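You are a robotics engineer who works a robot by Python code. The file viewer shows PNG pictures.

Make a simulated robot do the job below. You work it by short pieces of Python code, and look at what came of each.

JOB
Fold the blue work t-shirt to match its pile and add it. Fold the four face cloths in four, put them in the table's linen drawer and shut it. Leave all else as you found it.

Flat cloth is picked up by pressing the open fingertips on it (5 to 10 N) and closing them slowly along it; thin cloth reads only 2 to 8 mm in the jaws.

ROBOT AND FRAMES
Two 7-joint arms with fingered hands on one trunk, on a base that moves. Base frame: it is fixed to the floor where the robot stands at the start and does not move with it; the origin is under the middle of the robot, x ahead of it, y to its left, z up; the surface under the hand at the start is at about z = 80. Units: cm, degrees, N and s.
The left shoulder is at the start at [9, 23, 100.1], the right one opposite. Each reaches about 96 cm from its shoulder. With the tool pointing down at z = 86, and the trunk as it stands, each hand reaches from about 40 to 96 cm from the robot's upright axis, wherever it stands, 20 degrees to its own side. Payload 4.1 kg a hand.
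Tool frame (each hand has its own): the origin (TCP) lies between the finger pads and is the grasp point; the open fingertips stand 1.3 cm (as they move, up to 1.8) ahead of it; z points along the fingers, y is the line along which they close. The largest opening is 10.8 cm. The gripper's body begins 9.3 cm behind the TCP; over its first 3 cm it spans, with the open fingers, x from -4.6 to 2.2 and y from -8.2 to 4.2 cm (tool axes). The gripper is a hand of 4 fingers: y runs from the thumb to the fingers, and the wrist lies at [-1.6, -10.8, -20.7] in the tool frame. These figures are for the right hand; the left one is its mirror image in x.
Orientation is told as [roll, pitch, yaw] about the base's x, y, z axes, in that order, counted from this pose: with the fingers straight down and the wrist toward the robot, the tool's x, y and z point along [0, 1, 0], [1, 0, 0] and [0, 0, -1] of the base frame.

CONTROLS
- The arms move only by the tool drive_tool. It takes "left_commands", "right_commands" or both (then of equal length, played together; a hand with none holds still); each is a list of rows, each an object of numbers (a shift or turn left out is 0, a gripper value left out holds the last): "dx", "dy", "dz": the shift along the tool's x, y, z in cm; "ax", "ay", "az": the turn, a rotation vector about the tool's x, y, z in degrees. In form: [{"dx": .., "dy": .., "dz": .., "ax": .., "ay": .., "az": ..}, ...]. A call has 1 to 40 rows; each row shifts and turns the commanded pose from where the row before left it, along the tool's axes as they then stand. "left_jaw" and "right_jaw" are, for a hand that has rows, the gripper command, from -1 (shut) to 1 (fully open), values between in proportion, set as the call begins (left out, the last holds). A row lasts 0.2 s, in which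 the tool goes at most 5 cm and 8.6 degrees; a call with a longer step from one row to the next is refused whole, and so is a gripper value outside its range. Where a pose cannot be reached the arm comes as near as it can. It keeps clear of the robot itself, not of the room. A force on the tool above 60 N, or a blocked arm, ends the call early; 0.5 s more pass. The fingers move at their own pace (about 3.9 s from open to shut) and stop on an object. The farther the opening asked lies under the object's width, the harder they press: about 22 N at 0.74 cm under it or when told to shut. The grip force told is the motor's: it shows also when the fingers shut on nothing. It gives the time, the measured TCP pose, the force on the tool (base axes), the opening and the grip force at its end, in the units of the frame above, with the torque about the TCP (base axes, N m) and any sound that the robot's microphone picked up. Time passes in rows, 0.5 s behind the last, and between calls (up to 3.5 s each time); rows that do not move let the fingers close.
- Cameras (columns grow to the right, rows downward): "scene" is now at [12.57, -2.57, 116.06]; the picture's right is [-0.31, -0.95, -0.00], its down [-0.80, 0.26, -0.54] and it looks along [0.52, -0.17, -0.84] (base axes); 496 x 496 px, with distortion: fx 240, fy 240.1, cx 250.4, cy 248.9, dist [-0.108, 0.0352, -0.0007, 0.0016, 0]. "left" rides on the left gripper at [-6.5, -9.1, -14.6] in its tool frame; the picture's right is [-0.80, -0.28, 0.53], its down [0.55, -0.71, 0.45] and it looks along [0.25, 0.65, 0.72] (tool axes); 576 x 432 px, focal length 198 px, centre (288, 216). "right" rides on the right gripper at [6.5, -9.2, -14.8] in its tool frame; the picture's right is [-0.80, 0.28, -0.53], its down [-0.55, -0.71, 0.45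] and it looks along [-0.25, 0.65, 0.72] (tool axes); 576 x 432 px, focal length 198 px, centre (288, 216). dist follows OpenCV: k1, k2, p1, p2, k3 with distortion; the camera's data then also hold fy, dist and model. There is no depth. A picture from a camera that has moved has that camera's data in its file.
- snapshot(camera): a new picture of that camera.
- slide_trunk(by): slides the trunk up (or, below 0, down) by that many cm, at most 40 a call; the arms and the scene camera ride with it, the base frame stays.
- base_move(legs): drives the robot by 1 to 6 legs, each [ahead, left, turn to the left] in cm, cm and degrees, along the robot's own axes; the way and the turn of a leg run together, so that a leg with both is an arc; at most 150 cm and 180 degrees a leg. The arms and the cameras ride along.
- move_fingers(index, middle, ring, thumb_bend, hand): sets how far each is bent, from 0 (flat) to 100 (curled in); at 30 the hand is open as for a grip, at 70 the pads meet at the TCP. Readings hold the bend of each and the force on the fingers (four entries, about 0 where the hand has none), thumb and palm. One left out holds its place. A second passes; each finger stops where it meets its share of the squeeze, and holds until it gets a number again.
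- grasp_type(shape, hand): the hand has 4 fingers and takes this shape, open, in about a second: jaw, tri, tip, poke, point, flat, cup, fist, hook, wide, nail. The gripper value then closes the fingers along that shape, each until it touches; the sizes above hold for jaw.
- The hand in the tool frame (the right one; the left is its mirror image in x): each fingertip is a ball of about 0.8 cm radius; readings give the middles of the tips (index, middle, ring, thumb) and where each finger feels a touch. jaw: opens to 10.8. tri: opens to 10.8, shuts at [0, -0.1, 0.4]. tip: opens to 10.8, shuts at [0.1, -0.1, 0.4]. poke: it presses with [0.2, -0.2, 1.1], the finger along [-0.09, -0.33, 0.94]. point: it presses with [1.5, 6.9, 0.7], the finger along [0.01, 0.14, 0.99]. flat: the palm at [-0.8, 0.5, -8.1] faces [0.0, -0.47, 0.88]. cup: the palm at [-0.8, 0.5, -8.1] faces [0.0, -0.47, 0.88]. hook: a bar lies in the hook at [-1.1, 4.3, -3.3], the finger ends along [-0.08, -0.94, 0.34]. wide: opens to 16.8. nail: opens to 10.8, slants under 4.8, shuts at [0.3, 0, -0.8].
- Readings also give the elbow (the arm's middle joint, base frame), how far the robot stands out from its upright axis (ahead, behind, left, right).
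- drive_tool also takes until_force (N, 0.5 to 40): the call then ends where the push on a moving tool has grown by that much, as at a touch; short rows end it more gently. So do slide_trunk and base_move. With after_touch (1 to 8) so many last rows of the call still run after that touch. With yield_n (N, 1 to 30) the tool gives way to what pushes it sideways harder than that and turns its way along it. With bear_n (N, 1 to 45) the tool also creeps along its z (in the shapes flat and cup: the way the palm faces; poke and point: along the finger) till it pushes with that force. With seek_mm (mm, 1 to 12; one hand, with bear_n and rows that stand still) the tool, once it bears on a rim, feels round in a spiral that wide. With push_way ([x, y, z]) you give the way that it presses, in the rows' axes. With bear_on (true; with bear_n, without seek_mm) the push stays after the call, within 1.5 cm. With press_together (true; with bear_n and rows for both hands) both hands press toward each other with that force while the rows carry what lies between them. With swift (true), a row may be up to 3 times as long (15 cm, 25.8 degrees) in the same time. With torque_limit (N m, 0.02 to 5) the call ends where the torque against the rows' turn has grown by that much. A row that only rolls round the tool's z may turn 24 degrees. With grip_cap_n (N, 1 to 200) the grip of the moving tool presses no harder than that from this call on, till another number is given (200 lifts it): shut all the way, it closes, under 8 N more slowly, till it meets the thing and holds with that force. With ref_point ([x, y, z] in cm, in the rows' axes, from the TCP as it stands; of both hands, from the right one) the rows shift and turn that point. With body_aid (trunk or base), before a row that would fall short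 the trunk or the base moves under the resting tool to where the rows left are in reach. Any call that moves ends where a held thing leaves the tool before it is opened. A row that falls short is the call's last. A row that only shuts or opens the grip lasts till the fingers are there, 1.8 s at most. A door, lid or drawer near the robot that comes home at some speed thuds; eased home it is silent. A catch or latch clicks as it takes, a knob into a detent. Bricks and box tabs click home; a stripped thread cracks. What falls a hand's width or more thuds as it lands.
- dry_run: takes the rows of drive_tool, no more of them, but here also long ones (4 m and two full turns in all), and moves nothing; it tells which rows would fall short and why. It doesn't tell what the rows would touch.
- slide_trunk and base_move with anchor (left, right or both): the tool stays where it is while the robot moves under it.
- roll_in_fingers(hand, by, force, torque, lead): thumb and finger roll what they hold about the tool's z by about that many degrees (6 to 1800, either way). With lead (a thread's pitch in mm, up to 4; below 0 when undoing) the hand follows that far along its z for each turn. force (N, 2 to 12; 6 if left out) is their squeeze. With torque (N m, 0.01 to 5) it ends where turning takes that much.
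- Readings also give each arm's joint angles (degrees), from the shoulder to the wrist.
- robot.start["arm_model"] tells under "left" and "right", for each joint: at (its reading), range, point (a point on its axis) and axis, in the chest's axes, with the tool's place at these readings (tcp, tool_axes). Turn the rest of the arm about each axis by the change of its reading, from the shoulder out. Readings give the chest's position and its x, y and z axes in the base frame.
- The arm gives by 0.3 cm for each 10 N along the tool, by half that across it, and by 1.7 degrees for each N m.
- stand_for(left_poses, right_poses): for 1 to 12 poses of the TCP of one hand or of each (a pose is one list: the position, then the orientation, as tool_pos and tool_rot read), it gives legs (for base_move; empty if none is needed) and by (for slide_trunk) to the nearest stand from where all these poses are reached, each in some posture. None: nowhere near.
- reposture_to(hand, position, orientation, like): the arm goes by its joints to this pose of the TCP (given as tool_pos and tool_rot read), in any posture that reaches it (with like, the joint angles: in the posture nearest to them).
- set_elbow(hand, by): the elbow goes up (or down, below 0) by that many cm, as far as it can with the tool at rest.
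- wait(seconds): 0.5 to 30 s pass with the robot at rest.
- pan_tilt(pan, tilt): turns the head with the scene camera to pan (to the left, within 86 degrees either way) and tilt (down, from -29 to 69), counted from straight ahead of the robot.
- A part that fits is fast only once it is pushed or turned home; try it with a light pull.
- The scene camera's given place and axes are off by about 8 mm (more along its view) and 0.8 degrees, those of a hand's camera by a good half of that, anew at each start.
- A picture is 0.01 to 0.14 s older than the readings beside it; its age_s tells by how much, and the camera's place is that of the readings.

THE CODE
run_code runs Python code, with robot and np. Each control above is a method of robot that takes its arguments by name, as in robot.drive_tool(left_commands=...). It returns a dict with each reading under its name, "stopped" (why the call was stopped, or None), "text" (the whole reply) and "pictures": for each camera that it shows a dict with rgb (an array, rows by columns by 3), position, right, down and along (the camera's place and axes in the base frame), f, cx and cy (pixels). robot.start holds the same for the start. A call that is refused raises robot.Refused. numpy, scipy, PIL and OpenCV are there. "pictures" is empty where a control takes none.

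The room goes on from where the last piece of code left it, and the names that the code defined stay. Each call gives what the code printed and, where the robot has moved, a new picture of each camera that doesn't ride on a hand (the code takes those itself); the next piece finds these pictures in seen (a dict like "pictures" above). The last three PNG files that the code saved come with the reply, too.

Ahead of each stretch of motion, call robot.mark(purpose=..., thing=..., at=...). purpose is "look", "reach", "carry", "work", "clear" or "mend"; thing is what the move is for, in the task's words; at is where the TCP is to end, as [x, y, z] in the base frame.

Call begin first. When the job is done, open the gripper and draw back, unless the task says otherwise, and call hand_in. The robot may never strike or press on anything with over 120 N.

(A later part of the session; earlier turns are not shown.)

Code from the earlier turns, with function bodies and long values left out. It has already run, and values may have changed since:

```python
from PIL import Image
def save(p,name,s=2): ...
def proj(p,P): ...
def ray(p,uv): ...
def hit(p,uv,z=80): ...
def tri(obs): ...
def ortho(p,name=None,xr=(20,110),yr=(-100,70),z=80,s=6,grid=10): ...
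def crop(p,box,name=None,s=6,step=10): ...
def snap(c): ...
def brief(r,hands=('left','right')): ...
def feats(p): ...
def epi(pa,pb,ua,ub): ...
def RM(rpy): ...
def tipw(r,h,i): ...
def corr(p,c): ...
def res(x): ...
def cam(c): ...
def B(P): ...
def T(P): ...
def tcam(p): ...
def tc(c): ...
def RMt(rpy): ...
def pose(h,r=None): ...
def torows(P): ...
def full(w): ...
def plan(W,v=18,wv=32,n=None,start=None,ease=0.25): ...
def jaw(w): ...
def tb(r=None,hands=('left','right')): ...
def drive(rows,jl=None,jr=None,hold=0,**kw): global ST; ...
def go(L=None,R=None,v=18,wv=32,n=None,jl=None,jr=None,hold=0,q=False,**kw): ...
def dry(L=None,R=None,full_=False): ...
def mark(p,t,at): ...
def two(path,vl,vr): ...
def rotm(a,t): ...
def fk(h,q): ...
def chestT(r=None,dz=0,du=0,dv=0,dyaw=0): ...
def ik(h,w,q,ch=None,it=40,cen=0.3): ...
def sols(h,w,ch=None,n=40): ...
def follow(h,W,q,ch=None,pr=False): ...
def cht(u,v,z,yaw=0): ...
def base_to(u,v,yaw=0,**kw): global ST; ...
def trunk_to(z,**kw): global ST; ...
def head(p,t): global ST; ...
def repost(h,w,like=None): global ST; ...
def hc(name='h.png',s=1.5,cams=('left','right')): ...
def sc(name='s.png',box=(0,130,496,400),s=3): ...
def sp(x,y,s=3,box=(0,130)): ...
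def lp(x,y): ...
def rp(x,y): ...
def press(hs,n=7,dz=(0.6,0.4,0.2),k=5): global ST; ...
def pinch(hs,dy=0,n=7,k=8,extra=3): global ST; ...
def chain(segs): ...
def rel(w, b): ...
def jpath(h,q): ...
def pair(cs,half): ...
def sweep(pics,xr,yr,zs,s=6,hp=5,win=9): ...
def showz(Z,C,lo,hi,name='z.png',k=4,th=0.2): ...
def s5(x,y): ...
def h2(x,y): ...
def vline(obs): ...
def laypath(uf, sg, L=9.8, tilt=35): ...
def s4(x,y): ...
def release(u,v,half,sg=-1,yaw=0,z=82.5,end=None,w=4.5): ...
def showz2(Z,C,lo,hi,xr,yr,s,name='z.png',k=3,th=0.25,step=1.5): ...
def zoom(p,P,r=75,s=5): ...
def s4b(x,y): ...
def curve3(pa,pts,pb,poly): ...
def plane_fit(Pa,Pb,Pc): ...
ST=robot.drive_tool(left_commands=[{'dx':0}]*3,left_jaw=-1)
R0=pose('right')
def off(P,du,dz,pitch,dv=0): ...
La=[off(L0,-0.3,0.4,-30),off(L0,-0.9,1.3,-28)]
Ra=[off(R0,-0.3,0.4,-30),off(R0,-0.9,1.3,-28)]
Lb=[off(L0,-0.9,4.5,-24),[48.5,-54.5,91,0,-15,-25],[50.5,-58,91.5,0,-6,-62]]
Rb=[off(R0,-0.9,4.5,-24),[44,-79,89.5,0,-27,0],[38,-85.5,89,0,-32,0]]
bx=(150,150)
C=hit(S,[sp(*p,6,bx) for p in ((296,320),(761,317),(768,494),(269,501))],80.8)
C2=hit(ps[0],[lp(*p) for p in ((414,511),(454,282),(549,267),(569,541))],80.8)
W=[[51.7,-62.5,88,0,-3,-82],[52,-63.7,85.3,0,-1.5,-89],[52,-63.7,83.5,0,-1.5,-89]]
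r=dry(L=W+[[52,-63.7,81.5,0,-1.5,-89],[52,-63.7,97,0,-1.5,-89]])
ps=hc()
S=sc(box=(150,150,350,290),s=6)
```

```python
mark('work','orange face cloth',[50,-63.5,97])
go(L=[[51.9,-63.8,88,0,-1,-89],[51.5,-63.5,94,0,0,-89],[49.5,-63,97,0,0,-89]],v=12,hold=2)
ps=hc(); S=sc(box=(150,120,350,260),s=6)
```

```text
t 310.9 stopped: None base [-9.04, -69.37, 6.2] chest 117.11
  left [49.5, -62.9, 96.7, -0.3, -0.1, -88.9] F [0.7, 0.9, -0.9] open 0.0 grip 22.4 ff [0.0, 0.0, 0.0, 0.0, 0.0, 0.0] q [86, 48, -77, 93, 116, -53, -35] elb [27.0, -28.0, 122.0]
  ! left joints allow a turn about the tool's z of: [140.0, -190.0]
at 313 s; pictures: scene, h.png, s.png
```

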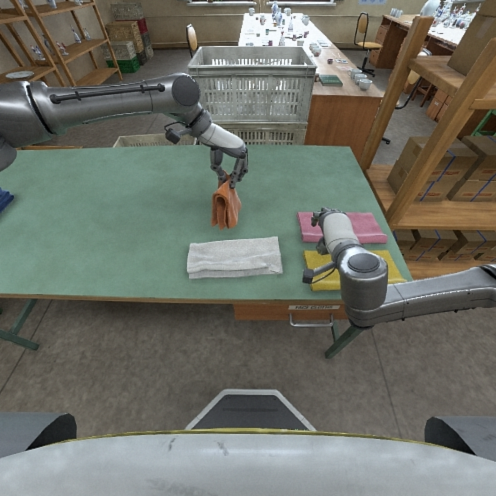

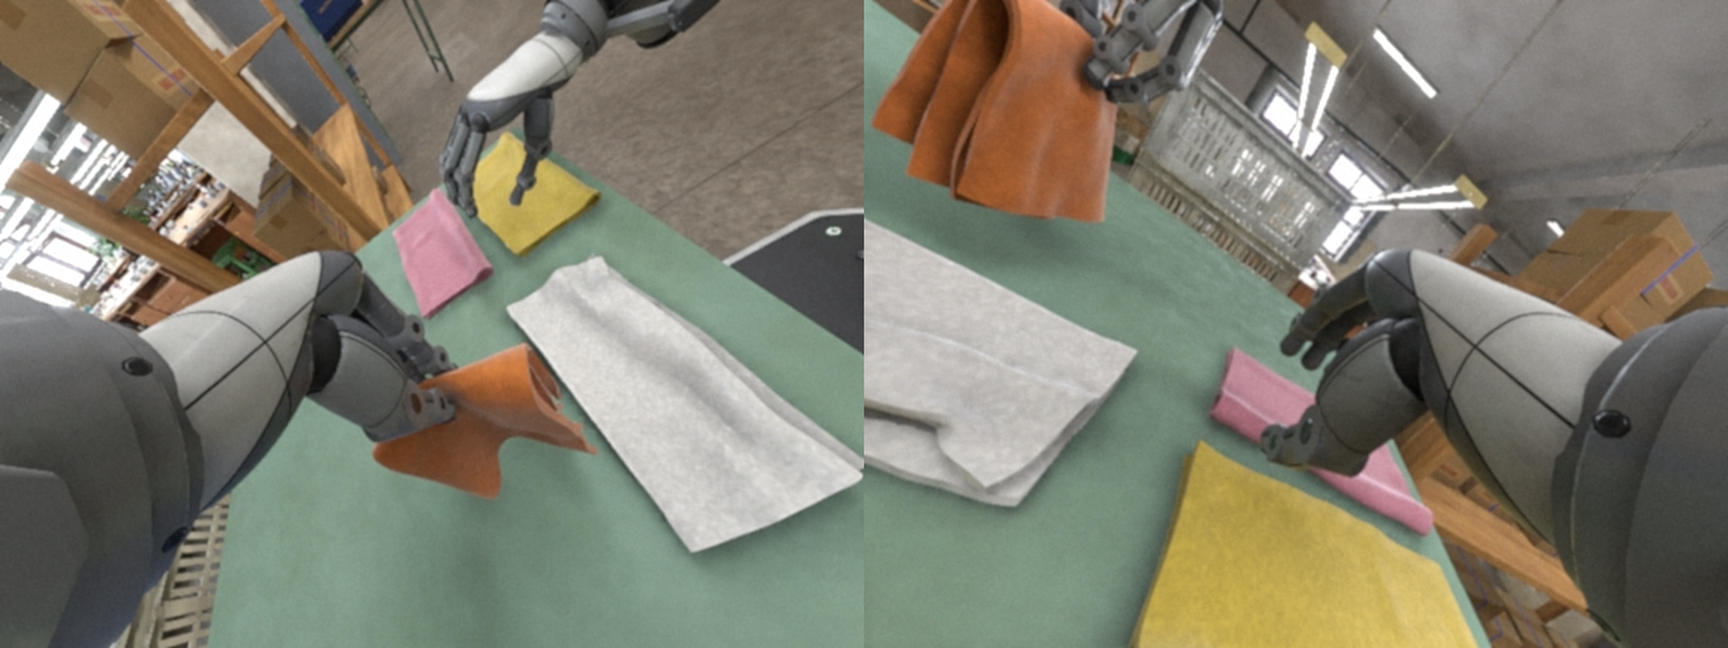

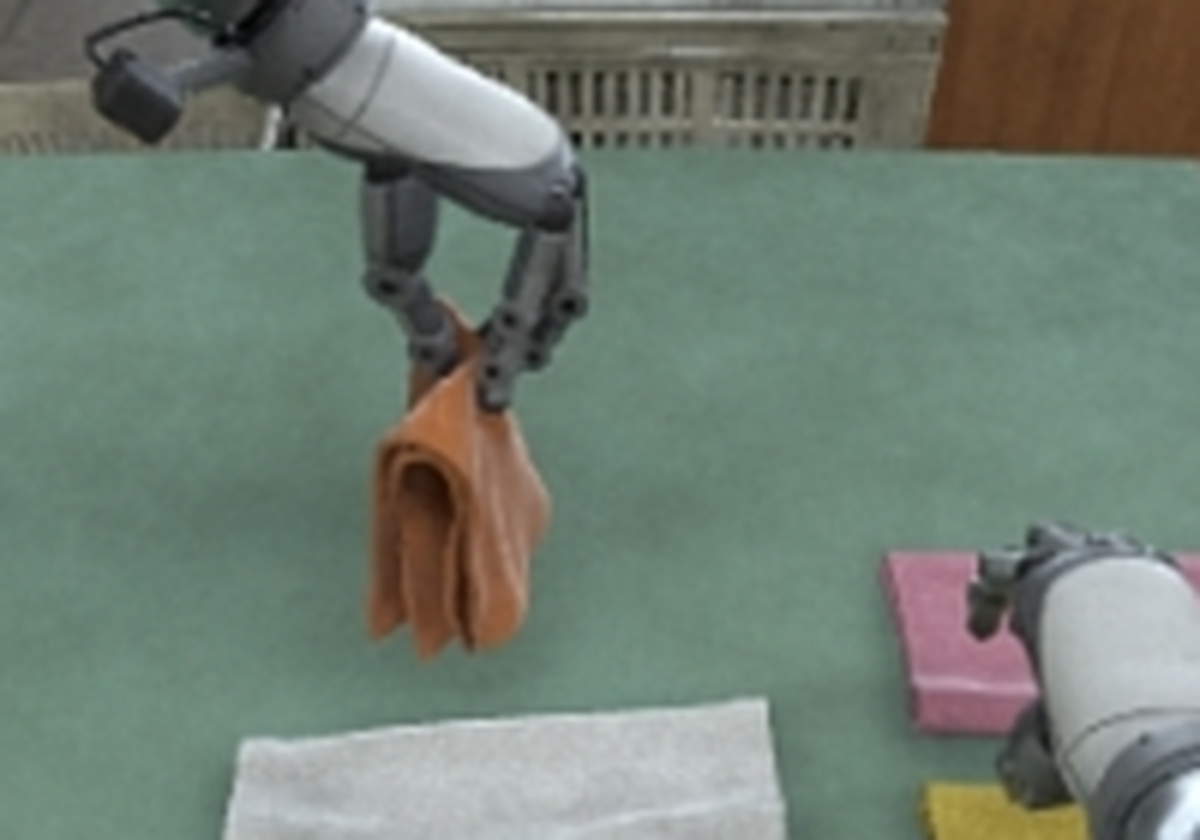

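```python
bx=(150,120)
for a_,b_ in (((375,637),(873,125)),((427,657),(907,174)),((468,652),(951,194)),((480,648),(957,197)),((545,515),(1103,220))):
    print(tri([(S,sp(*a_,6,bx)),(ps[1],rp(*b_))]))
print(tri([(ps[0],lp(495,499)),(S,sp(410,470,6,bx))]))
# handle check
Image.fromarray(crop(S,(225,290,385,345),s=8)).save('z.png')
for P_ in ([21.2,-80,69.7],[21.2,-91.6,69.7],[24.6,-63.5,65.5],[24.6,-107.4,65.5]): print(proj(S,np.array(P_)))
du=8.1; dv=-2
W=[[30+du,-86+dv,89,0,-32,0],[16+du,-86+dv,83,0,-45,0],[13.5+du,-85.6+dv,73.5,0,-55,0],[21+du,-85.6+dv,69.7,0,-55,0],[10+du,-85.6+dv,69.7,0,-55,0],[-2+du,-85.6+dv,69.7,0,-55,0]]
r=dry(R=W)
```

```text
(array([ 43.53, -57.31,  86.22]), [array([ 0., -0.]), array([-0.2,  0. ])])
(array([ 43.51, -59.58,  84.73]), [array([-0.1,  0.3]), array([ 1.3, -0.1])])
(array([ 43.88, -61.57,  84.83]), [array([ 0., -0.]), array([-0.3,  0. ])])
(array([ 43.8 , -62.1 ,  85.03]), [array([-0.2,  0.3]), array([ 1.5, -0.2])])
(array([ 53.43, -65.3 ,  85.36]), [array([ 1.1, -1.1]), array([-4. , -0.1])])
(array([ 51.48, -57.69,  89.02]), [array([-6.5, -6.9]), array([-2.8,  1.5])])
[292.05424737 324.69038139]
[332.60296997 324.30284637]
[234.75516588 318.50060647]
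[376.39789434 317.5972502 ]
every row is in reach
right fingertips at the last pose, as now bent (base frame): [[17.4, -85.2, 71.9], [17.6, -87.1, 71.9], [17.4, -88.8, 72.2], [13.9, -86.8, 67.0]]
at 313 s; pictures: scene, z.png
```

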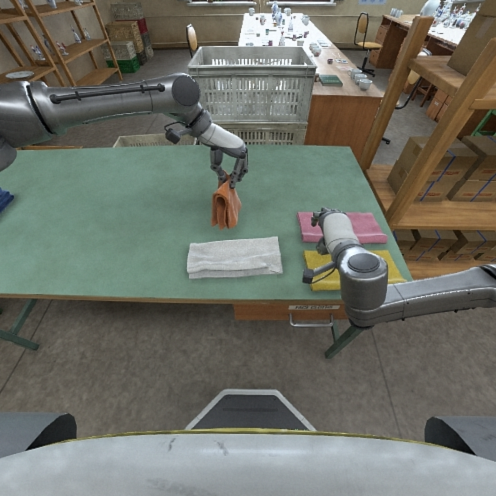

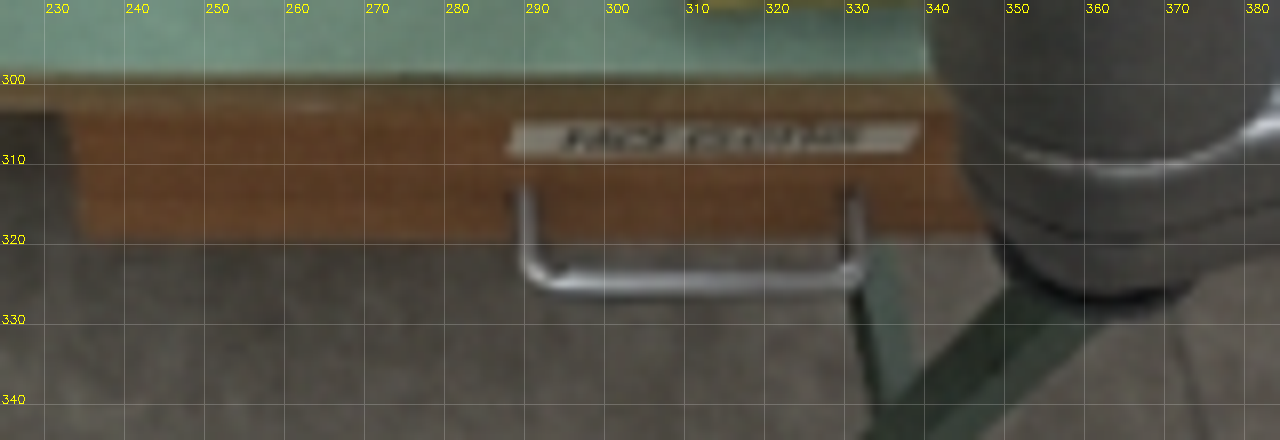

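```python
mark('reach','linen drawer',[15,-85,72])
base_to(-24.5,-65.5,0)
W=[[18,-84,85,0,-42,0],[13.5,-84.6,77,0,-56,0],[15,-84.8,72,0,-65,0]]
r=dry(R=W+[[22,-84.8,69.3,0,-65,0],[10,-84.8,69.3,0,-65,0],[-3,-84.8,69.3,0,-65,0]])
if 'every row' in r['text']:
    go(R=W,v=16,jr=3.2)
    ps=hc(); S=sc(box=(200,230,420,370),s=6)
```

```text
leg [-8.1  2.5 -0.1] base(table) [-24.9 -65.5] 0.1 None
every row is in reach
right fingertips at the last pose, as now bent (base frame): [[7.5, -83.5, 71.9], [7.7, -85.4, 71.9], [7.6, -87.1, 72.0], [5.0, -85.0, 66.4]]
t 318.8 stopped: None base [-17.77, -67.81, 6.2] chest 117.08
  right [15.0, -84.8, 72.0, 0.2, -65.0, -0.1] F [1.6, 1.0, 1.6] open 3.22 grip 0.0 ff [0.0, 0.0, 0.1, 0.0, 0.0, 0.0] q [17, 45, -98, 97, -85, -99, 128] elb [-7.0, -114.0, 89.0]
  ! right joints allow a turn about the tool's z of: [120.0, -250.0]
at 319 s; pictures: scene, h.png, s.png
```

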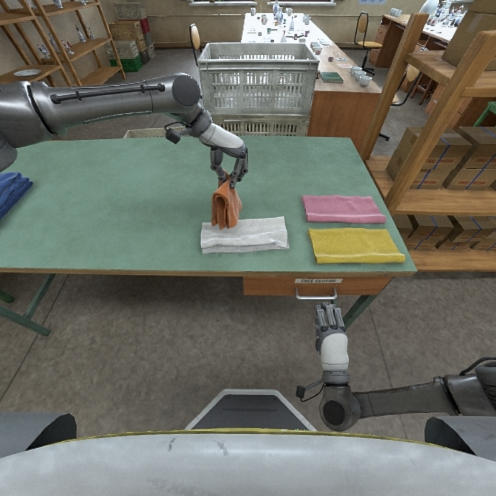

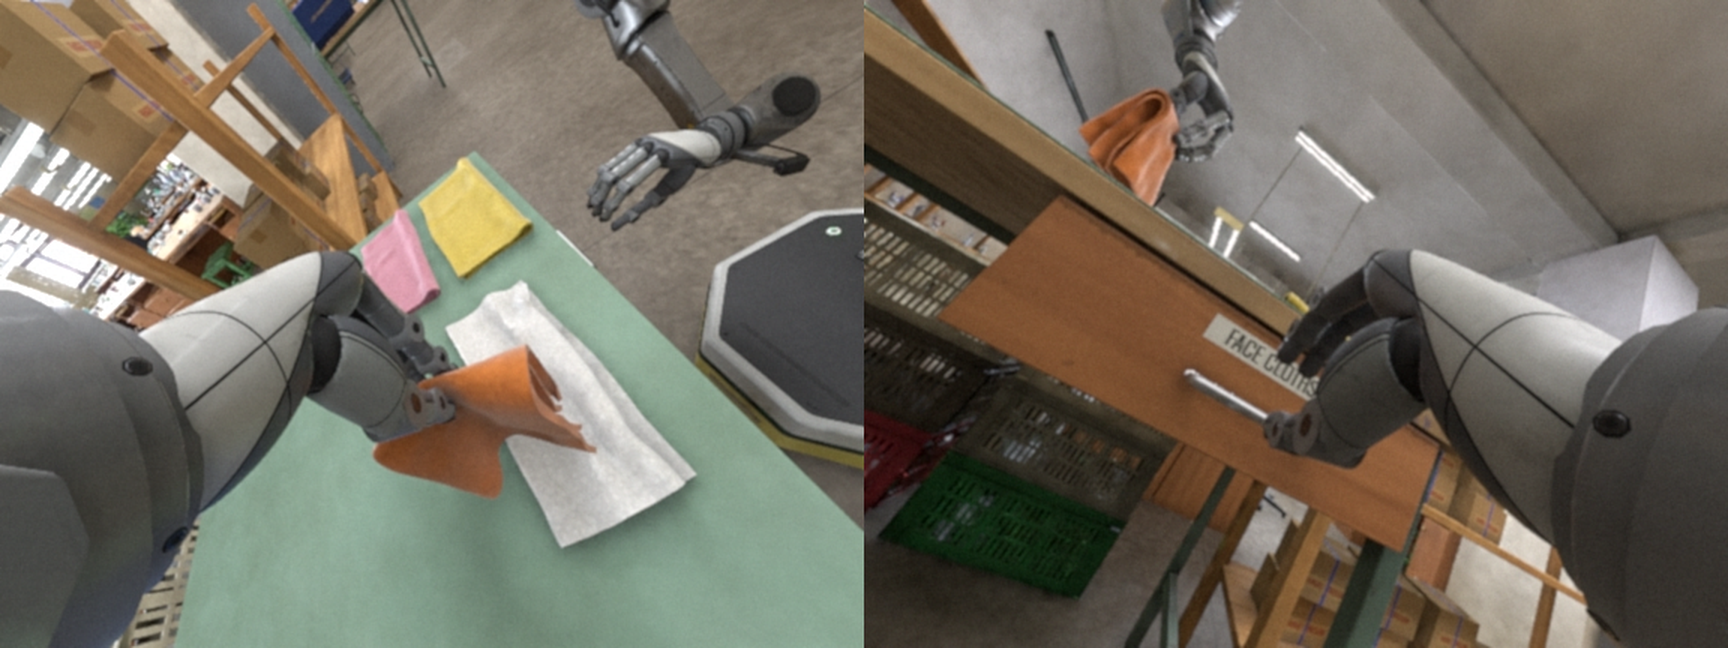

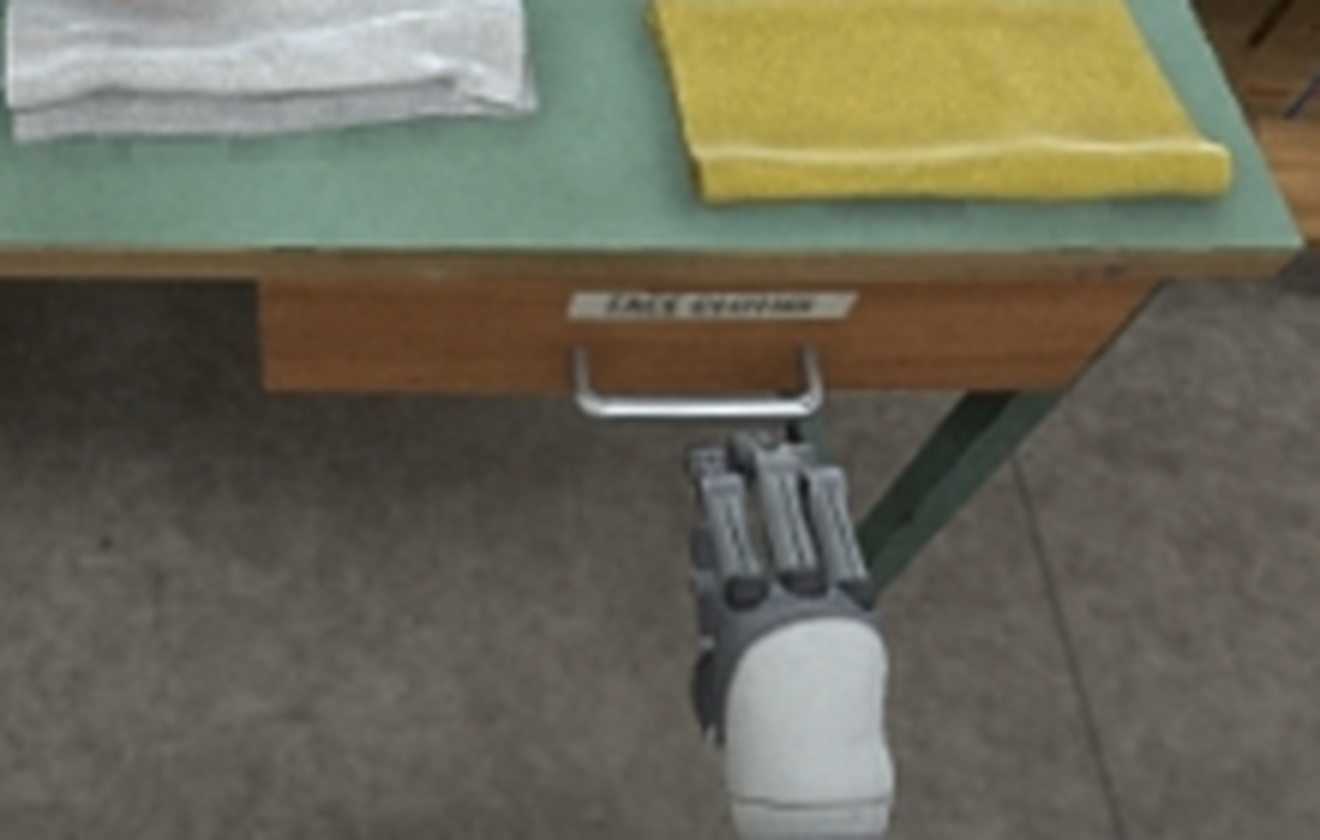

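```python
bx=(200,230)
print('front BL',tri([(S,sp(266,390,6,bx)),(ps[1],rp(941,314))]))
print('front BR',tri([(S,sp(1062,388,6,bx)),(ps[1],rp(1397,549))]))
print('post L',tri([(S,sp(580,347,6,bx)),(ps[1],rp(1188,373))]))
print('bar',curve3(ps[1],[rp(1205,384),rp(1230,399),rp(1258,415)],S,[sp(560,407,6,bx),sp(830,407,6,bx)]))
p=ps[1]
for uv in (rp(1061,196),rp(941,314)):
    d=ray(p,[uv])[0]; print(p['position']+d*(24.6-p['position'][0])/d[0])
Image.fromarray(crop(ps[1],(190,190,310,310),s=7)).save('z.png')
print([T(tipw(ST,'right',i)).round(1) for i in range(4)])
print([proj(ps[1],T(tipw(ST,'right',i))).round(1) for i in range(4)])
```

```text
front BL (array([ 24.72, -63.65,  64.9 ]), [array([ 0.4, -0.2]), array([-2.2, -0.5])])
front BR (array([  24.7 , -107.6 ,   64.89]), [array([-0.4, -0.3]), array([0.9, 0.5])])
post L (array([ 24.74, -79.74,  69.66]), [array([-0.4,  0. ]), array([0.9, 0.3])])
bar [([21.3, -81.0, 69.6], np.float64(0.0)), ([21.3, -83.3, 69.6], np.float64(0.0)), ([21.3, -85.9, 69.6], np.float64(0.0))]
[ 24.6        -63.87668604  76.34965184]
[ 24.6        -63.88280637  64.96715827]
[array([ 16.4, -83.9,  74. ]), array([ 16.4, -85.8,  74. ]), array([ 16. , -87.4,  74.1]), array([ 14.3, -84.9,  69.7])]
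[array([280.4, 235.4]), array([295.2, 244.9]), array([309. , 252.1]), array([272.6, 283.1])]
at 319 s; pictures: z.png
```

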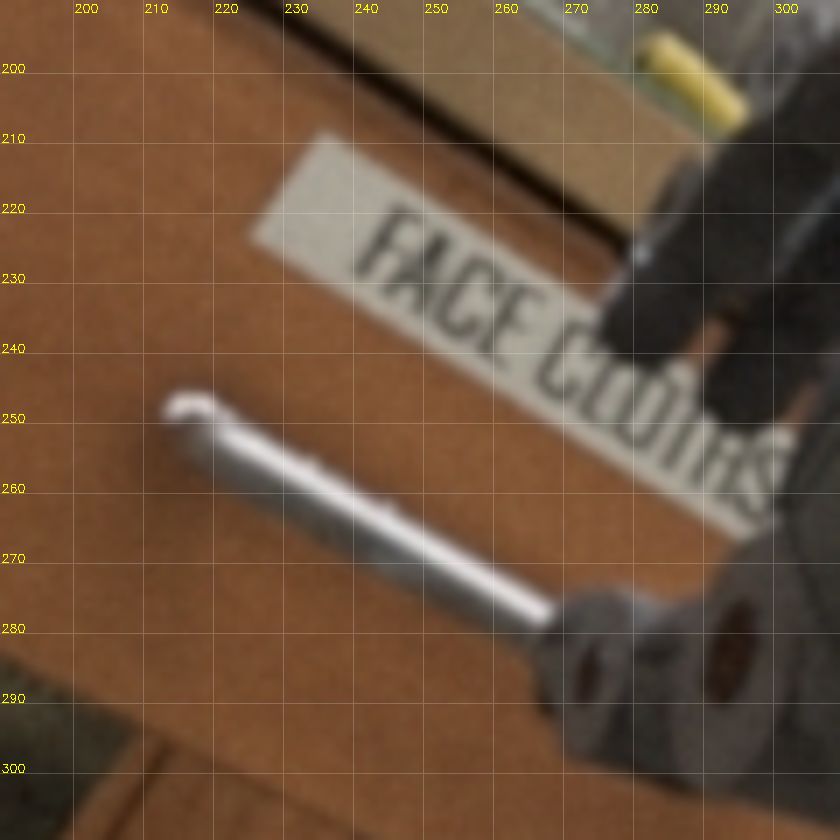

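```python
mark('reach','linen drawer',[22.1,-85,69.15])
go(R=[[18.8,-85,70.5,0,-65,0],[22.1,-85,69.15,0,-65,0]],v=8)
ST=robot.drive_tool(right_commands=[{'dx':0}]*2,right_jaw=-1); tb(hands=('right',)); print(ST['right_fingertips'])
if ST['right_grasp_force']>10 and np.linalg.norm(ST['right_contact_force'])<20:
    mark('work','linen drawer',[4,-85,69.15])
    go(R=[[4,-85,69.15,0,-65,0]],v=7,hold=1)
ps=hc(); S=sc(box=(200,230,440,400),s=5)
```

```text
t 320.8 stopped: None base [-17.77, -67.81, 6.2] chest 117.09
  right [22.1, -85.0, 69.2, 0.3, -65.1, -0.2] F [-0.4, -0.7, 1.5] open 3.22 grip 0.0 ff [0.0, 0.0, 0.0, 0.1, 0.1, 0.1] q [21, 42, -95, 87, -80, -94, 135] elb [-4.0, -112.0, 89.0]
  ! right joints allow a turn about the tool's z of: [120.0, -270.0]
t 323.3 stopped: None base [-17.77, -67.81, 6.2] chest 117.08
  right [22.2, -85.0, 69.0, -0.1, -65.0, 0.3] F [4.3, 0.3, 0.6] open 0.0 grip 21.6 ff [0.0, 2.8, 3.0, 0.1, 19.0, 0.1] q [21, 42, -95, 87, -80, -94, 135] elb [-4.0, -112.0, 89.0]
  ! right joints allow a turn about the tool's z of: [120.0, -270.0]
[[0.77, 0.3, 0.29], [-1.14, -0.14, 0.24], [-2.83, 0.34, 0.02], [0.24, -0.56, 0.22]]
t 327.0 stopped: None base [-17.77, -67.81, 6.2] chest 117.05
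  right [4.5, -85.0, 69.1, 0.1, -64.8, -0.3] F [15.9, 1.3, 1.4] open 0.0 grip 22.0 ff [17.0, 0.1, 5.1, 0.1, 26.7, 0.1] q [0, 44, -91, 93, -99, -99, 130] elb [-18.0, -114.0, 87.0]
  ! right joints allow a turn about the tool's z of: [60.0, -200.0]
at 328 s; pictures: scene, h.png, s.png
```

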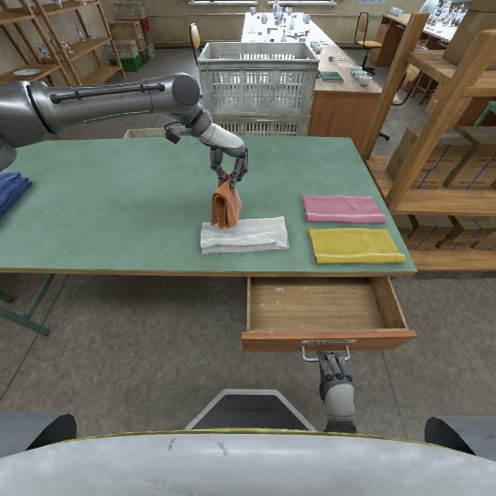

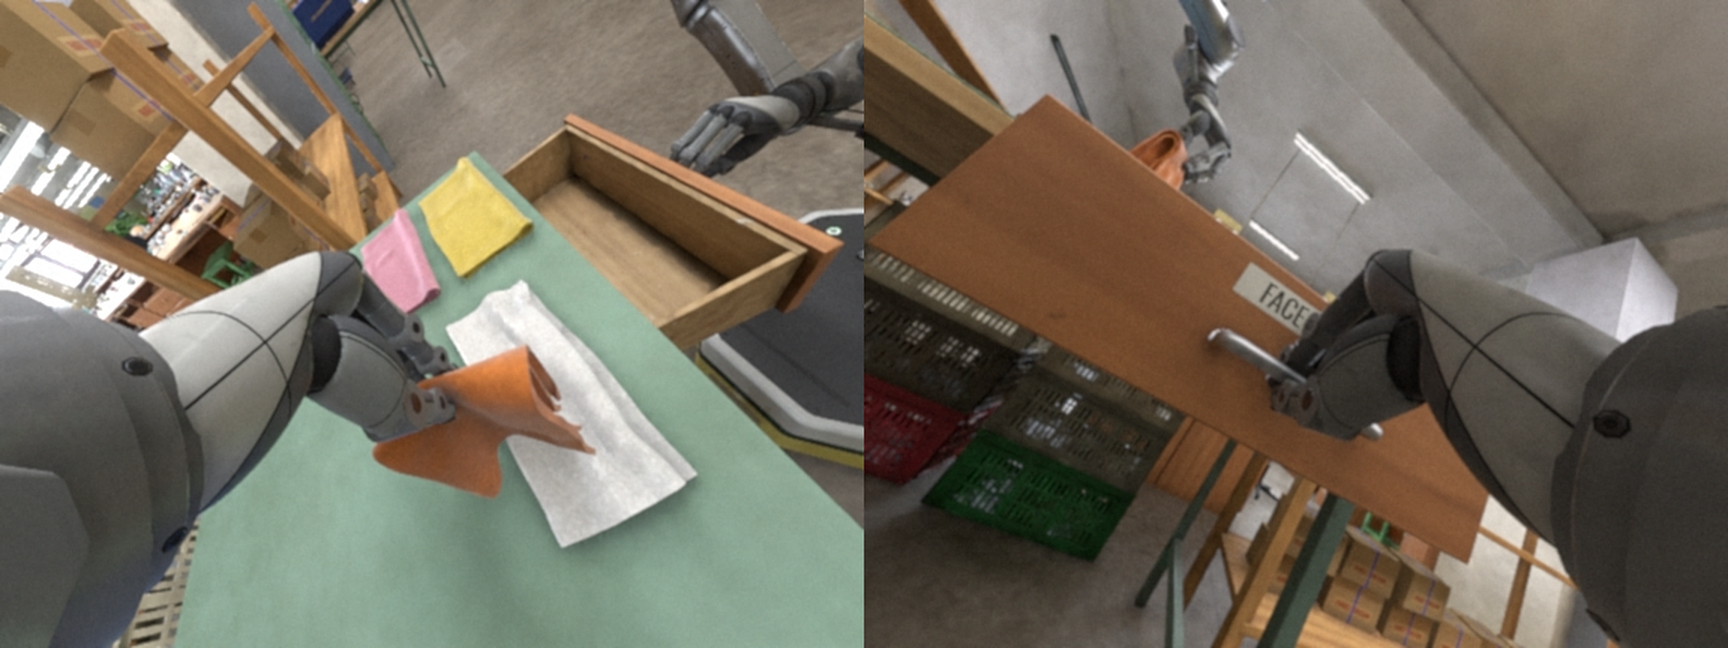

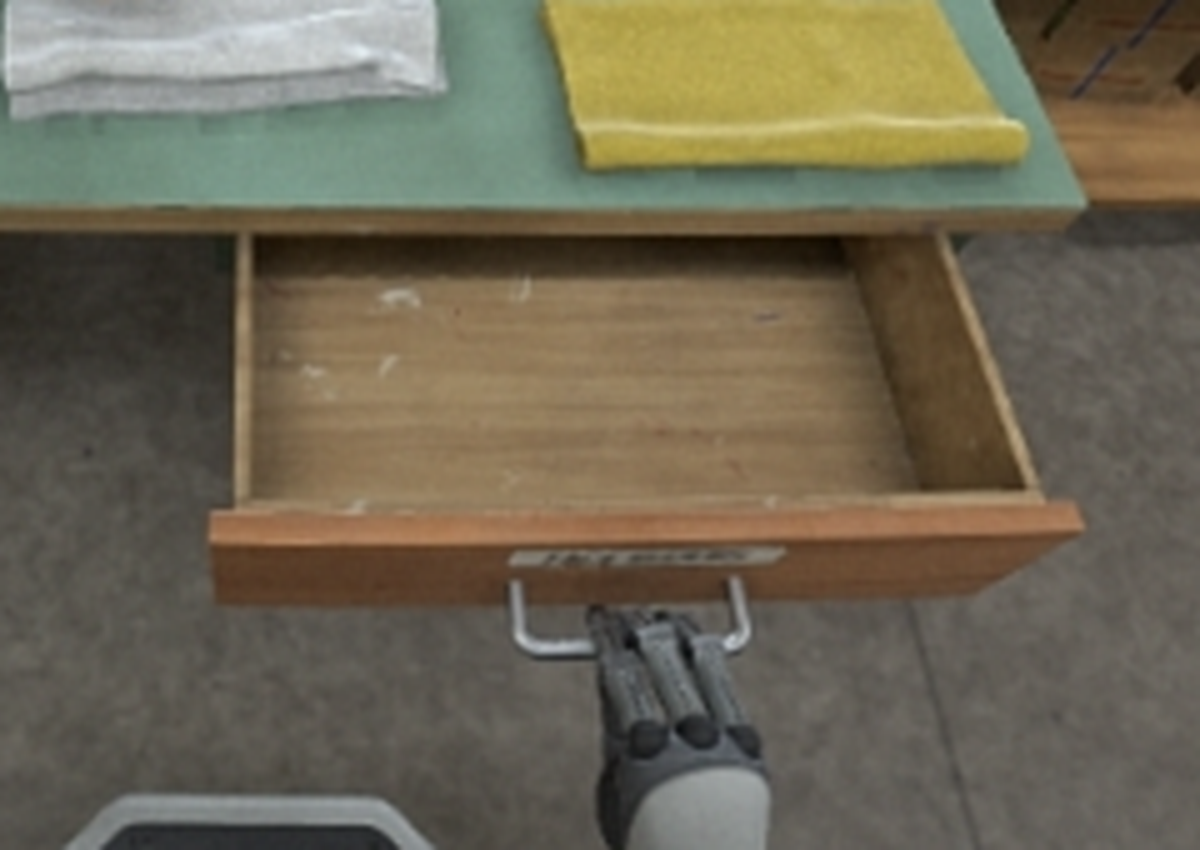

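```python
bx=(200,230); s_=5
print('front top L outer',tri([(S,sp(210,543,s_,bx)),(ps[0],lp(842,241))]))
print('front top R outer',tri([(S,sp(1083,532,s_,bx)),(ps[0],lp(570,115))]))
print('inner top L',tri([(S,sp(251,498,s_,bx)),(ps[0],lp(795,250))]))
print('inner top R',tri([(S,sp(1025,490,s_,bx)),(ps[0],lp(567,128))]))
# floor: right wall's bottom line in S and the front right floor corner in the left cam
print('floor R',curve3(ps[0],[lp(572,174),lp(550,190),lp(535,203)],S,[sp(840,240,s_,bx),sp(920,490,s_,bx),sp(990,700,s_,bx)]))
for z in (66,67): print(z,hit(S,[sp(845,250,s_,bx),sp(918,485,s_,bx)],z),hit(ps[0],[lp(572,174),lp(728,280)],z))
Image.fromarray(crop(ps[0],(325,60,576,245),s=5)).save('z.png')
```

```text
front top L outer (array([  6.95, -63.74,  76.7 ]), [array([ 0.6, -0.2]), array([1.7, 0.4])])
front top R outer (array([   7.04, -108.03,   76.31]), [array([ 0.5, -0.5]), array([0.5, 0.2])])
inner top L (array([  9.29, -65.48,  76.2 ]), [array([-0.4,  0.2]), array([-0.9, -0.3])])
inner top R (array([   9.25, -105.68,   76.16]), [array([ 0., -0.]), array([0., 0.])])
floor R [([10.2, -105.6, 66.6], np.float64(0.0)), ([15.3, -105.5, 66.6], np.float64(0.0)), ([18.9, -106.1, 65.5], np.float64(0.0))]
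66 [[  29.63 -105.85   66.  ]
 [  13.19 -105.81   66.  ]] [[   9.89 -106.28   66.  ]
 [   9.54  -70.08   66.  ]]
67 [[  29.05 -105.27   67.  ]
 [  12.84 -105.24   67.  ]] [[  10.42 -105.09   67.  ]
 [  10.07  -69.67   67.  ]]
at 328 s; pictures: z.png
```

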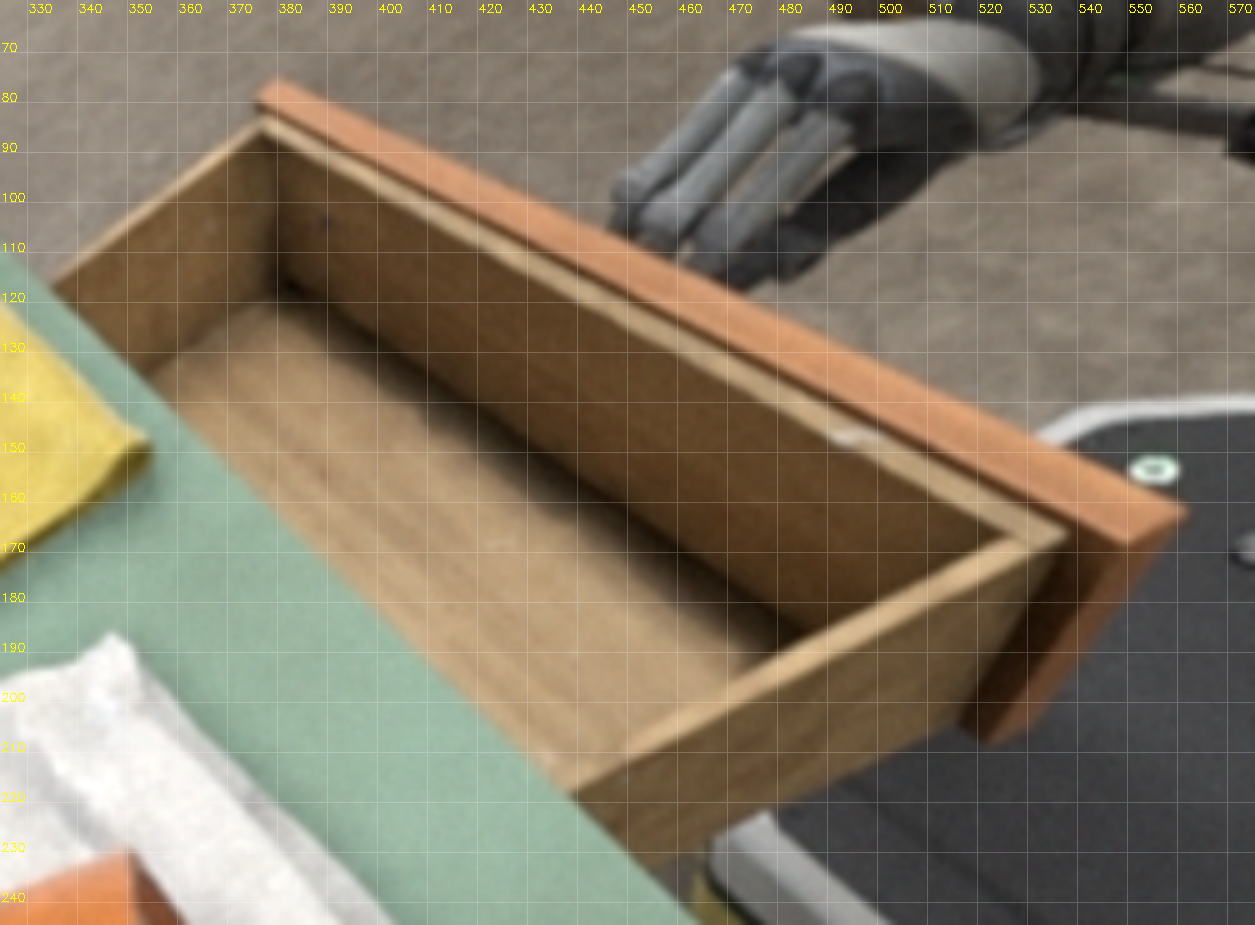

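```python
mark('work','linen drawer',[-2.8,-85,69.15])
go(R=[[-3.0,-85,69.1,0,-65,0]],v=6,hold=1)
UD=13.3; ZF=66.4
Lw=[[41,-60.4,96.5,0,0,-89],[38,-61.5,96,0,0,-89],[30,-65,95,0,3,-90],[19,-70,94.5,0,6,-90],[UD,-72,90,0,8,-90],[UD,-71,85,0,12,-90],[UD,-69.5,80.5,0,18,-90]]
Rw=[[-4.5,-85,70,0,-65,0],[-6,-86,72,0,-63,0],[-5.5,-89,79,0,-55,5],[3,-94,86,0,-40,20],[16,-97,89,0,-22,45],[32,-97,91,0,-8,70],[44,-96,90,0,-3,85]]
print(follow('right',[pose('right')]+Rw+[[48.8,-96.1,82,0,-1.5,90]],ST['right_joint angles'],pr=True))
Llay=[[UD,-70,ZF+11,0,24,-90],[UD,-74.5,ZF+8.3,0,30,-90],[UD,-79,ZF+5.2,0,30,-90],[UD,-82,ZF+2.8,0,30,-90]]
print(follow('left',Lw+Llay,ST['left_joint angles'],pr=True))
r=dry(R=Rw+[[48.8,-96.1,82,0,-1.5,90]]); r=dry(L=Lw+Llay)
```

```text
t 330.0 stopped: None base [-17.77, -67.81, 6.2] chest 117.1
  right [-2.9, -85.0, 69.1, -0.1, -65.2, -0.1] F [14.6, 0.1, 2.0] open 0.0 grip 21.7 ff [19.0, 0.1, 5.0, 0.1, 26.3, 0.0] q [-10, 43, -86, 91, -108, -99, 131] elb [-24.0, -113.0, 88.0]
  ! right joints allow a turn about the tool's z of: [50.0, -260.0]
    [-2.9080835537614234, -84.99220581938289, 69.08, -0.09999999999999999, -65.19999999999999, -0.09999999999999827] [-16, 43, -77, 92, -113, -93, 134] 0.0 [-28.0, -113.0, 88.0]
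    [-4.5, -85.0, 70.0, 0.0, -65.0, 0.0] [-21, 43, -74, 93, -117, -91, 134] 0.0 [-30.0, -113.0, 89.0]
    [-6.0, -86.0, 72.0, 0.0, -63.0, 0.0] [-24, 46, -72, 99, -118, -89, 133] 0.0 [-32.0, -114.0, 91.0]
    [-5.5, -89.0, 79.0, 0.0, -55.0, 5.0] [-26, 62, -73, 118, -112, -81, 128] 0.0 [-31.0, -121.0, 99.0]
    [3.0, -94.0, 86.0, 0.0, -40.0, 20.0] [-14, 93, -70, 137, -93, -60, 136] 0.0 [-20.0, -128.0, 117.0]
    [16.0, -97.0, 89.0, 0.0, -22.0, 45.0] [102, 107, -134, 132, -145, -6, 172] 19.4 [-13.0, -126.0, 129.0]
    [32.0, -97.0, 91.0, 0.0, -8.0, 70.0] [138, 64, -147, 114, -125, -35, 172] 50.1 [4.0, -108.0, 147.0]
    [44.0, -96.0, 90.0, 0.0, -3.0, 85.0] [124, 42, -147, 82, -127, -54, 172] 50.2 [15.0, -97.0, 141.0]
    [48.8, -96.1, 82.0, 0.0, -1.5, 90.0] [107, 33, -147, 59, -133, -58, 172] 44.3 [21.0, -95.0, 130.0]
(0, np.float64(69.0))
    [41.0, -60.4, 96.5, 0.0, 0.0, -89.0] [85, 48, -76, 93, 114, -54, -35] 0.0 [19.0, -25.0, 122.0]
    [38.0, -61.5, 96.0, 0.0, 0.0, -89.0] [84, 50, -77, 100, 110, -51, -28] 0.0 [18.0, -24.0, 122.0]
    [30.0, -65.0, 95.0, 0.0, 3.0, -90.0] [87, 50, -83, 116, 97, -46, -10] 0.0 [18.0, -24.0, 123.0]
    [19.0, -70.0, 94.5, 0.0, 6.0, -90.0] [89, 45, -87, 132, 76, -46, 20] 0.0 [20.0, -28.0, 123.0]
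    [13.3, -72.0, 90.0, 0.0, 8.0, -90.0] [85, 38, -92, 137, 60, -51, 35] 0.0 [21.0, -31.0, 119.0]
    [13.3, -71.0, 85.0, 0.0, 12.0, -90.0] [82, 35, -96, 134, 57, -53, 34] 0.0 [21.0, -32.0, 116.0]
    [13.3, -69.5, 80.5, 0.0, 18.0, -90.0] [79, 32, -99, 130, 56, -56, 33] 0.0 [21.0, -33.0, 114.0]
    [13.3, -70.0, 77.4, 0.0, 24.0, -90.0] [79, 26, -101, 125, 58, -60, 32] 0.0 [22.0, -37.0, 112.0]
    [13.3, -74.5, 74.7, 0.0, 30.0, -90.0] [79, 15, -101, 114, 64, -64, 31] 0.0 [22.0, -44.0, 110.0]
    [13.3, -79.0, 71.60000000000001, 0.0, 30.0, -90.0] [77, 8, -101, 104, 64, -64, 28] 0.0 [20.0, -48.0, 107.0]
    [13.3, -82.0, 69.2, 0.0, 30.0, -90.0] [74, 2, -101, 96, 64, -63, 26] 0.0 [19.0, -51.0, 105.0]
(7, np.float64(0.0))
right hand would fall short: row 5, 6, 7, 8 (row 5: joint 7 at its end (1 is at the shoulder); short by 3.1 cm and 7.0 degrees; another posture of the arm reaches the last pose; with body_aid the robot looks for a place from which the rows are in reach)
right fingertips at the last pose, as now bent (base frame): [[57.2, -89.9, 81.9], [59.0, -90.2, 82.0], [60.7, -89.6, 82.3], [58.0, -90.9, 82.0]]
every row is in reach
left fingertips at the last pose, as now bent (base frame): [[20.8, -80.1, 68.7], [23.0, -80.0, 68.4], [24.6, -79.8, 69.1], [21.7, -78.4, 69.7]]
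at 330 s; pictures: scene
```

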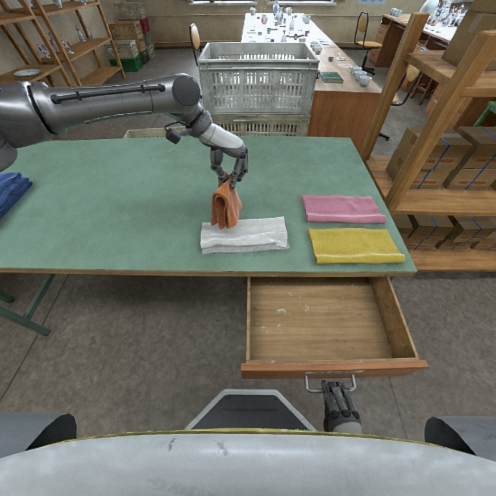

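```python
Rw=[[-4.8,-85,70,0,-65,0],[-6.2,-85.3,72.5,0,-63,0],[-5,-86,80,0,-56,0],[7,-87,84,0,-48,0],[21,-88,87,0,-37,0],[33,-89.5,90,0,-20,3],[41,-92,91.5,0,-6,25],[45.5,-94.5,91,0,-2,60],[48.5,-96,88,0,-1.5,86]]
PK=[48.8,-96.1,81.6,0,-1.5,90]
Rlay=[[48.8,-96.1,96,0,0,90],[33,-98,96,0,3,90],[19,-99,94,0,6,90],[UD,-99.3,90,0,8,90],[UD,-100.2,85,0,12,90],[UD,-101.7,80.5,0,18,90],[UD,-101.2,ZF+11,0,24,90],[UD,-96.7,ZF+8.3,0,30,90],[UD,-92.2,ZF+5.2,0,30,90],[UD,-89.2,ZF+2.8,0,30,90]]
print(follow('right',[pose('right')]+Rw+[PK]+Rlay,ST['right_joint angles'],pr=True))
r=dry(R=Rw+[PK]+Rlay)
```

```text
[-2.9080835537614234, -84.99220581938289, 69.08, -0.09999999999999999, -65.19999999999999, -0.09999999999999827] [-16, 43, -77, 92, -113, -93, 134] 0.0 [-28.0, -113.0, 88.0]
    [-4.8, -85.0, 70.0, 0.0, -65.0, 0.0] [-21, 43, -74, 93, -117, -91, 134] 0.0 [-30.0, -113.0, 89.0]
    [-6.2, -85.3, 72.5, 0.0, -63.0, 0.0] [-25, 46, -72, 100, -118, -88, 132] 0.0 [-32.0, -114.0, 91.0]
    [-5.0, -86.0, 80.0, 0.0, -56.0, 0.0] [-28, 54, -72, 120, -112, -81, 120] 0.0 [-33.0, -118.0, 96.0]
    [7.0, -87.0, 84.0, 0.0, -48.0, 0.0] [-20, 56, -63, 134, -86, -68, 104] 0.0 [-28.0, -119.0, 95.0]
    [21.0, -88.0, 87.0, 0.0, -37.0, 0.0] [-2, 52, -52, 140, -43, -68, 79] 0.0 [-17.0, -118.0, 91.0]
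    [33.0, -89.5, 90.0, 0.0, -20.0, 3.0] [23, 57, -45, 135, 4, -73, 69] 0.0 [-3.0, -119.0, 98.0]
    [41.0, -92.0, 91.5, 0.0, -6.0, 25.0] [44, 67, -50, 117, 51, -53, 39] 0.0 [4.0, -121.0, 109.0]
    [45.5, -94.5, 91.0, 0.0, -2.0, 60.0] [58, 64, -54, 91, 100, -55, -28] 0.0 [9.0, -118.0, 113.0]
    [48.5, -96.0, 88.0, 0.0, -1.5, 86.0] [64, 50, -53, 60, 112, -77, -70] 0.0 [15.0, -111.0, 112.0]
    [48.8, -96.1, 81.6, 0.0, -1.5, 90.0] [63, 43, -53, 48, 111, -79, -81] 0.0 [17.0, -107.0, 109.0]
    [48.8, -96.1, 96.0, 0.0, 0.0, 90.0] [72, 52, -55, 59, 116, -84, -70] 0.0 [16.0, -110.0, 117.0]
    [33.0, -98.0, 96.0, 0.0, 3.0, 90.0] [60, 78, -54, 105, 119, -70, -54] 0.0 [4.0, -122.0, 119.0]
    [19.0, -99.0, 94.0, 0.0, 6.0, 90.0] [50, 96, -53, 131, 117, -57, -49] 0.0 [-7.0, -126.0, 124.0]
    [13.3, -99.3, 90.0, 0.0, 8.0, 90.0] [42, 101, -55, 141, 109, -49, -47] 0.0 [-10.0, -126.0, 125.0]
    [13.3, -100.2, 85.0, 0.0, 12.0, 90.0] [36, 96, -58, 140, 95, -49, -42] 0.0 [-9.0, -127.0, 122.0]
    [13.3, -101.7, 80.5, 0.0, 18.0, 90.0] [32, 91, -61, 138, 81, -52, -36] 0.0 [-8.0, -127.0, 118.0]
    [13.3, -101.2, 77.4, 0.0, 24.0, 90.0] [31, 84, -63, 138, 69, -58, -28] 0.0 [-6.0, -126.0, 114.0]
    [13.3, -96.7, 74.7, 0.0, 30.0, 90.0] [33, 73, -68, 138, 57, -70, -16] 0.0 [-2.0, -124.0, 108.0]
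    [13.3, -92.2, 71.60000000000001, 0.0, 30.0, 90.0] [34, 64, -72, 135, 51, -72, -11] 0.0 [0.0, -121.0, 103.0]
    [13.3, -89.2, 69.2, 0.0, 30.0, 90.0] [34, 59, -75, 132, 47, -73, -9] 0.0 [2.0, -119.0, 101.0]
(3, np.float64(0.0))
every row is in reach
right fingertips at the last pose, as now bent (base frame): [[21.3, -87.2, 68.9], [23.0, -87.4, 69.2], [24.7, -86.7, 69.3], [22.0, -88.0, 69.5]]
at 330 s; pictures: scene
```

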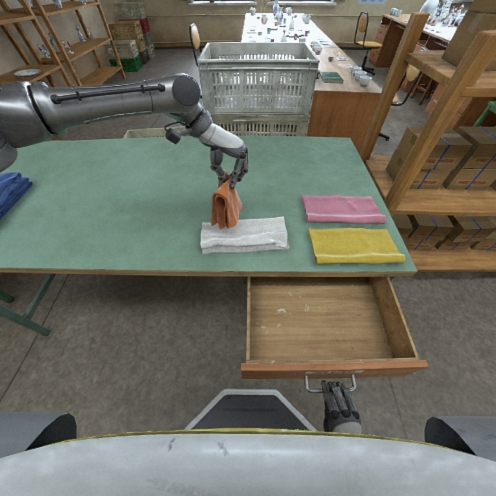

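```python
P0=list(pose('left'))
Lw=[P0,P0,P0,P0,[40.3,-60.6,96.6,0,0,-89],[36.5,-62,96.3,0,1,-89],[28,-66,95.3,0,3,-90],[18.5,-70.3,94,0,6,-90],[UD,-72,89.5,0,9,-90]]
r=dry(Lw,Rw)
if 'every row' in r['text']:
    mark('clear','linen drawer',Rw[2])
    ST=robot.drive_tool(right_commands=[{'dx':0}]*3,right_jaw=jaw(3.4)); tb(hands=('right',))
    rows,PP=plan({'left':Lw,'right':Rw},v=16,wv=34)
    k=int(np.argmax(PP['right'][:,2]>79)); print(len(rows['right']),k)
    drive({h:rows[h][:k] for h in rows})
    mark('carry','orange face cloth',Lw[-1])
    drive({h:rows[h][k:] for h in rows},jr=5.2,hold=1); tb()
    ps=hc(); S=sc(box=(200,170,440,390),s=5)
```

```text
every row is in reach
left fingertips at the last pose, as now bent (base frame): [[19.7, -70.3, 89.1], [22.0, -70.4, 88.8], [23.5, -69.9, 89.5], [20.6, -68.4, 89.4]]
right fingertips at the last pose, as now bent (base frame): [[56.9, -89.8, 87.9], [58.7, -90.2, 88.0], [60.4, -89.7, 88.3], [57.7, -90.8, 88.0]]
t 333.6 stopped: None base [-17.77, -67.81, 6.2] chest 117.1
  right [-2.7, -85.0, 69.1, 0.0, -65.2, -0.2] F [2.2, 2.0, 0.5] open 3.47 grip 0.1 ff [0.2, 0.0, 0.0, 0.0, 0.1, 0.0] q [-10, 43, -86, 91, -108, -99, 131] elb [-24.0, -113.0, 88.0]
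  ! right joints allow a turn about the tool's z of: [50.0, -280.0]
31 5
t 342.5 stopped: None base [-17.77, -67.81, 6.2] chest 117.13
  left [13.3, -71.9, 89.4, -0.1, 9.0, -90.0] F [-0.3, 0.2, -1.0] open 0.0 grip 22.1 ff [0.0, 0.0, 0.0, 0.1, 0.0, 0.0] q [86, 38, -93, 137, 60, -50, 36] elb [21.0, -32.0, 120.0]
  right [47.7, -95.7, 88.2, 0.1, -1.6, 86.0] F [-0.3, 0.3, 0.1] open 5.11 grip 0.0 ff [0.0, 0.1, 0.0, 0.0, 0.0, 0.0] q [67, 54, -61, 65, 119, -72, -69] elb [14.0, -112.0, 114.0]
  ! left joints allow a turn about the tool's z of: [210.0, -120.0]
  ! right joints allow a turn about the tool's z of: [240.0, -30.0]
at 343 s; pictures: scene, h.png, s.png
```

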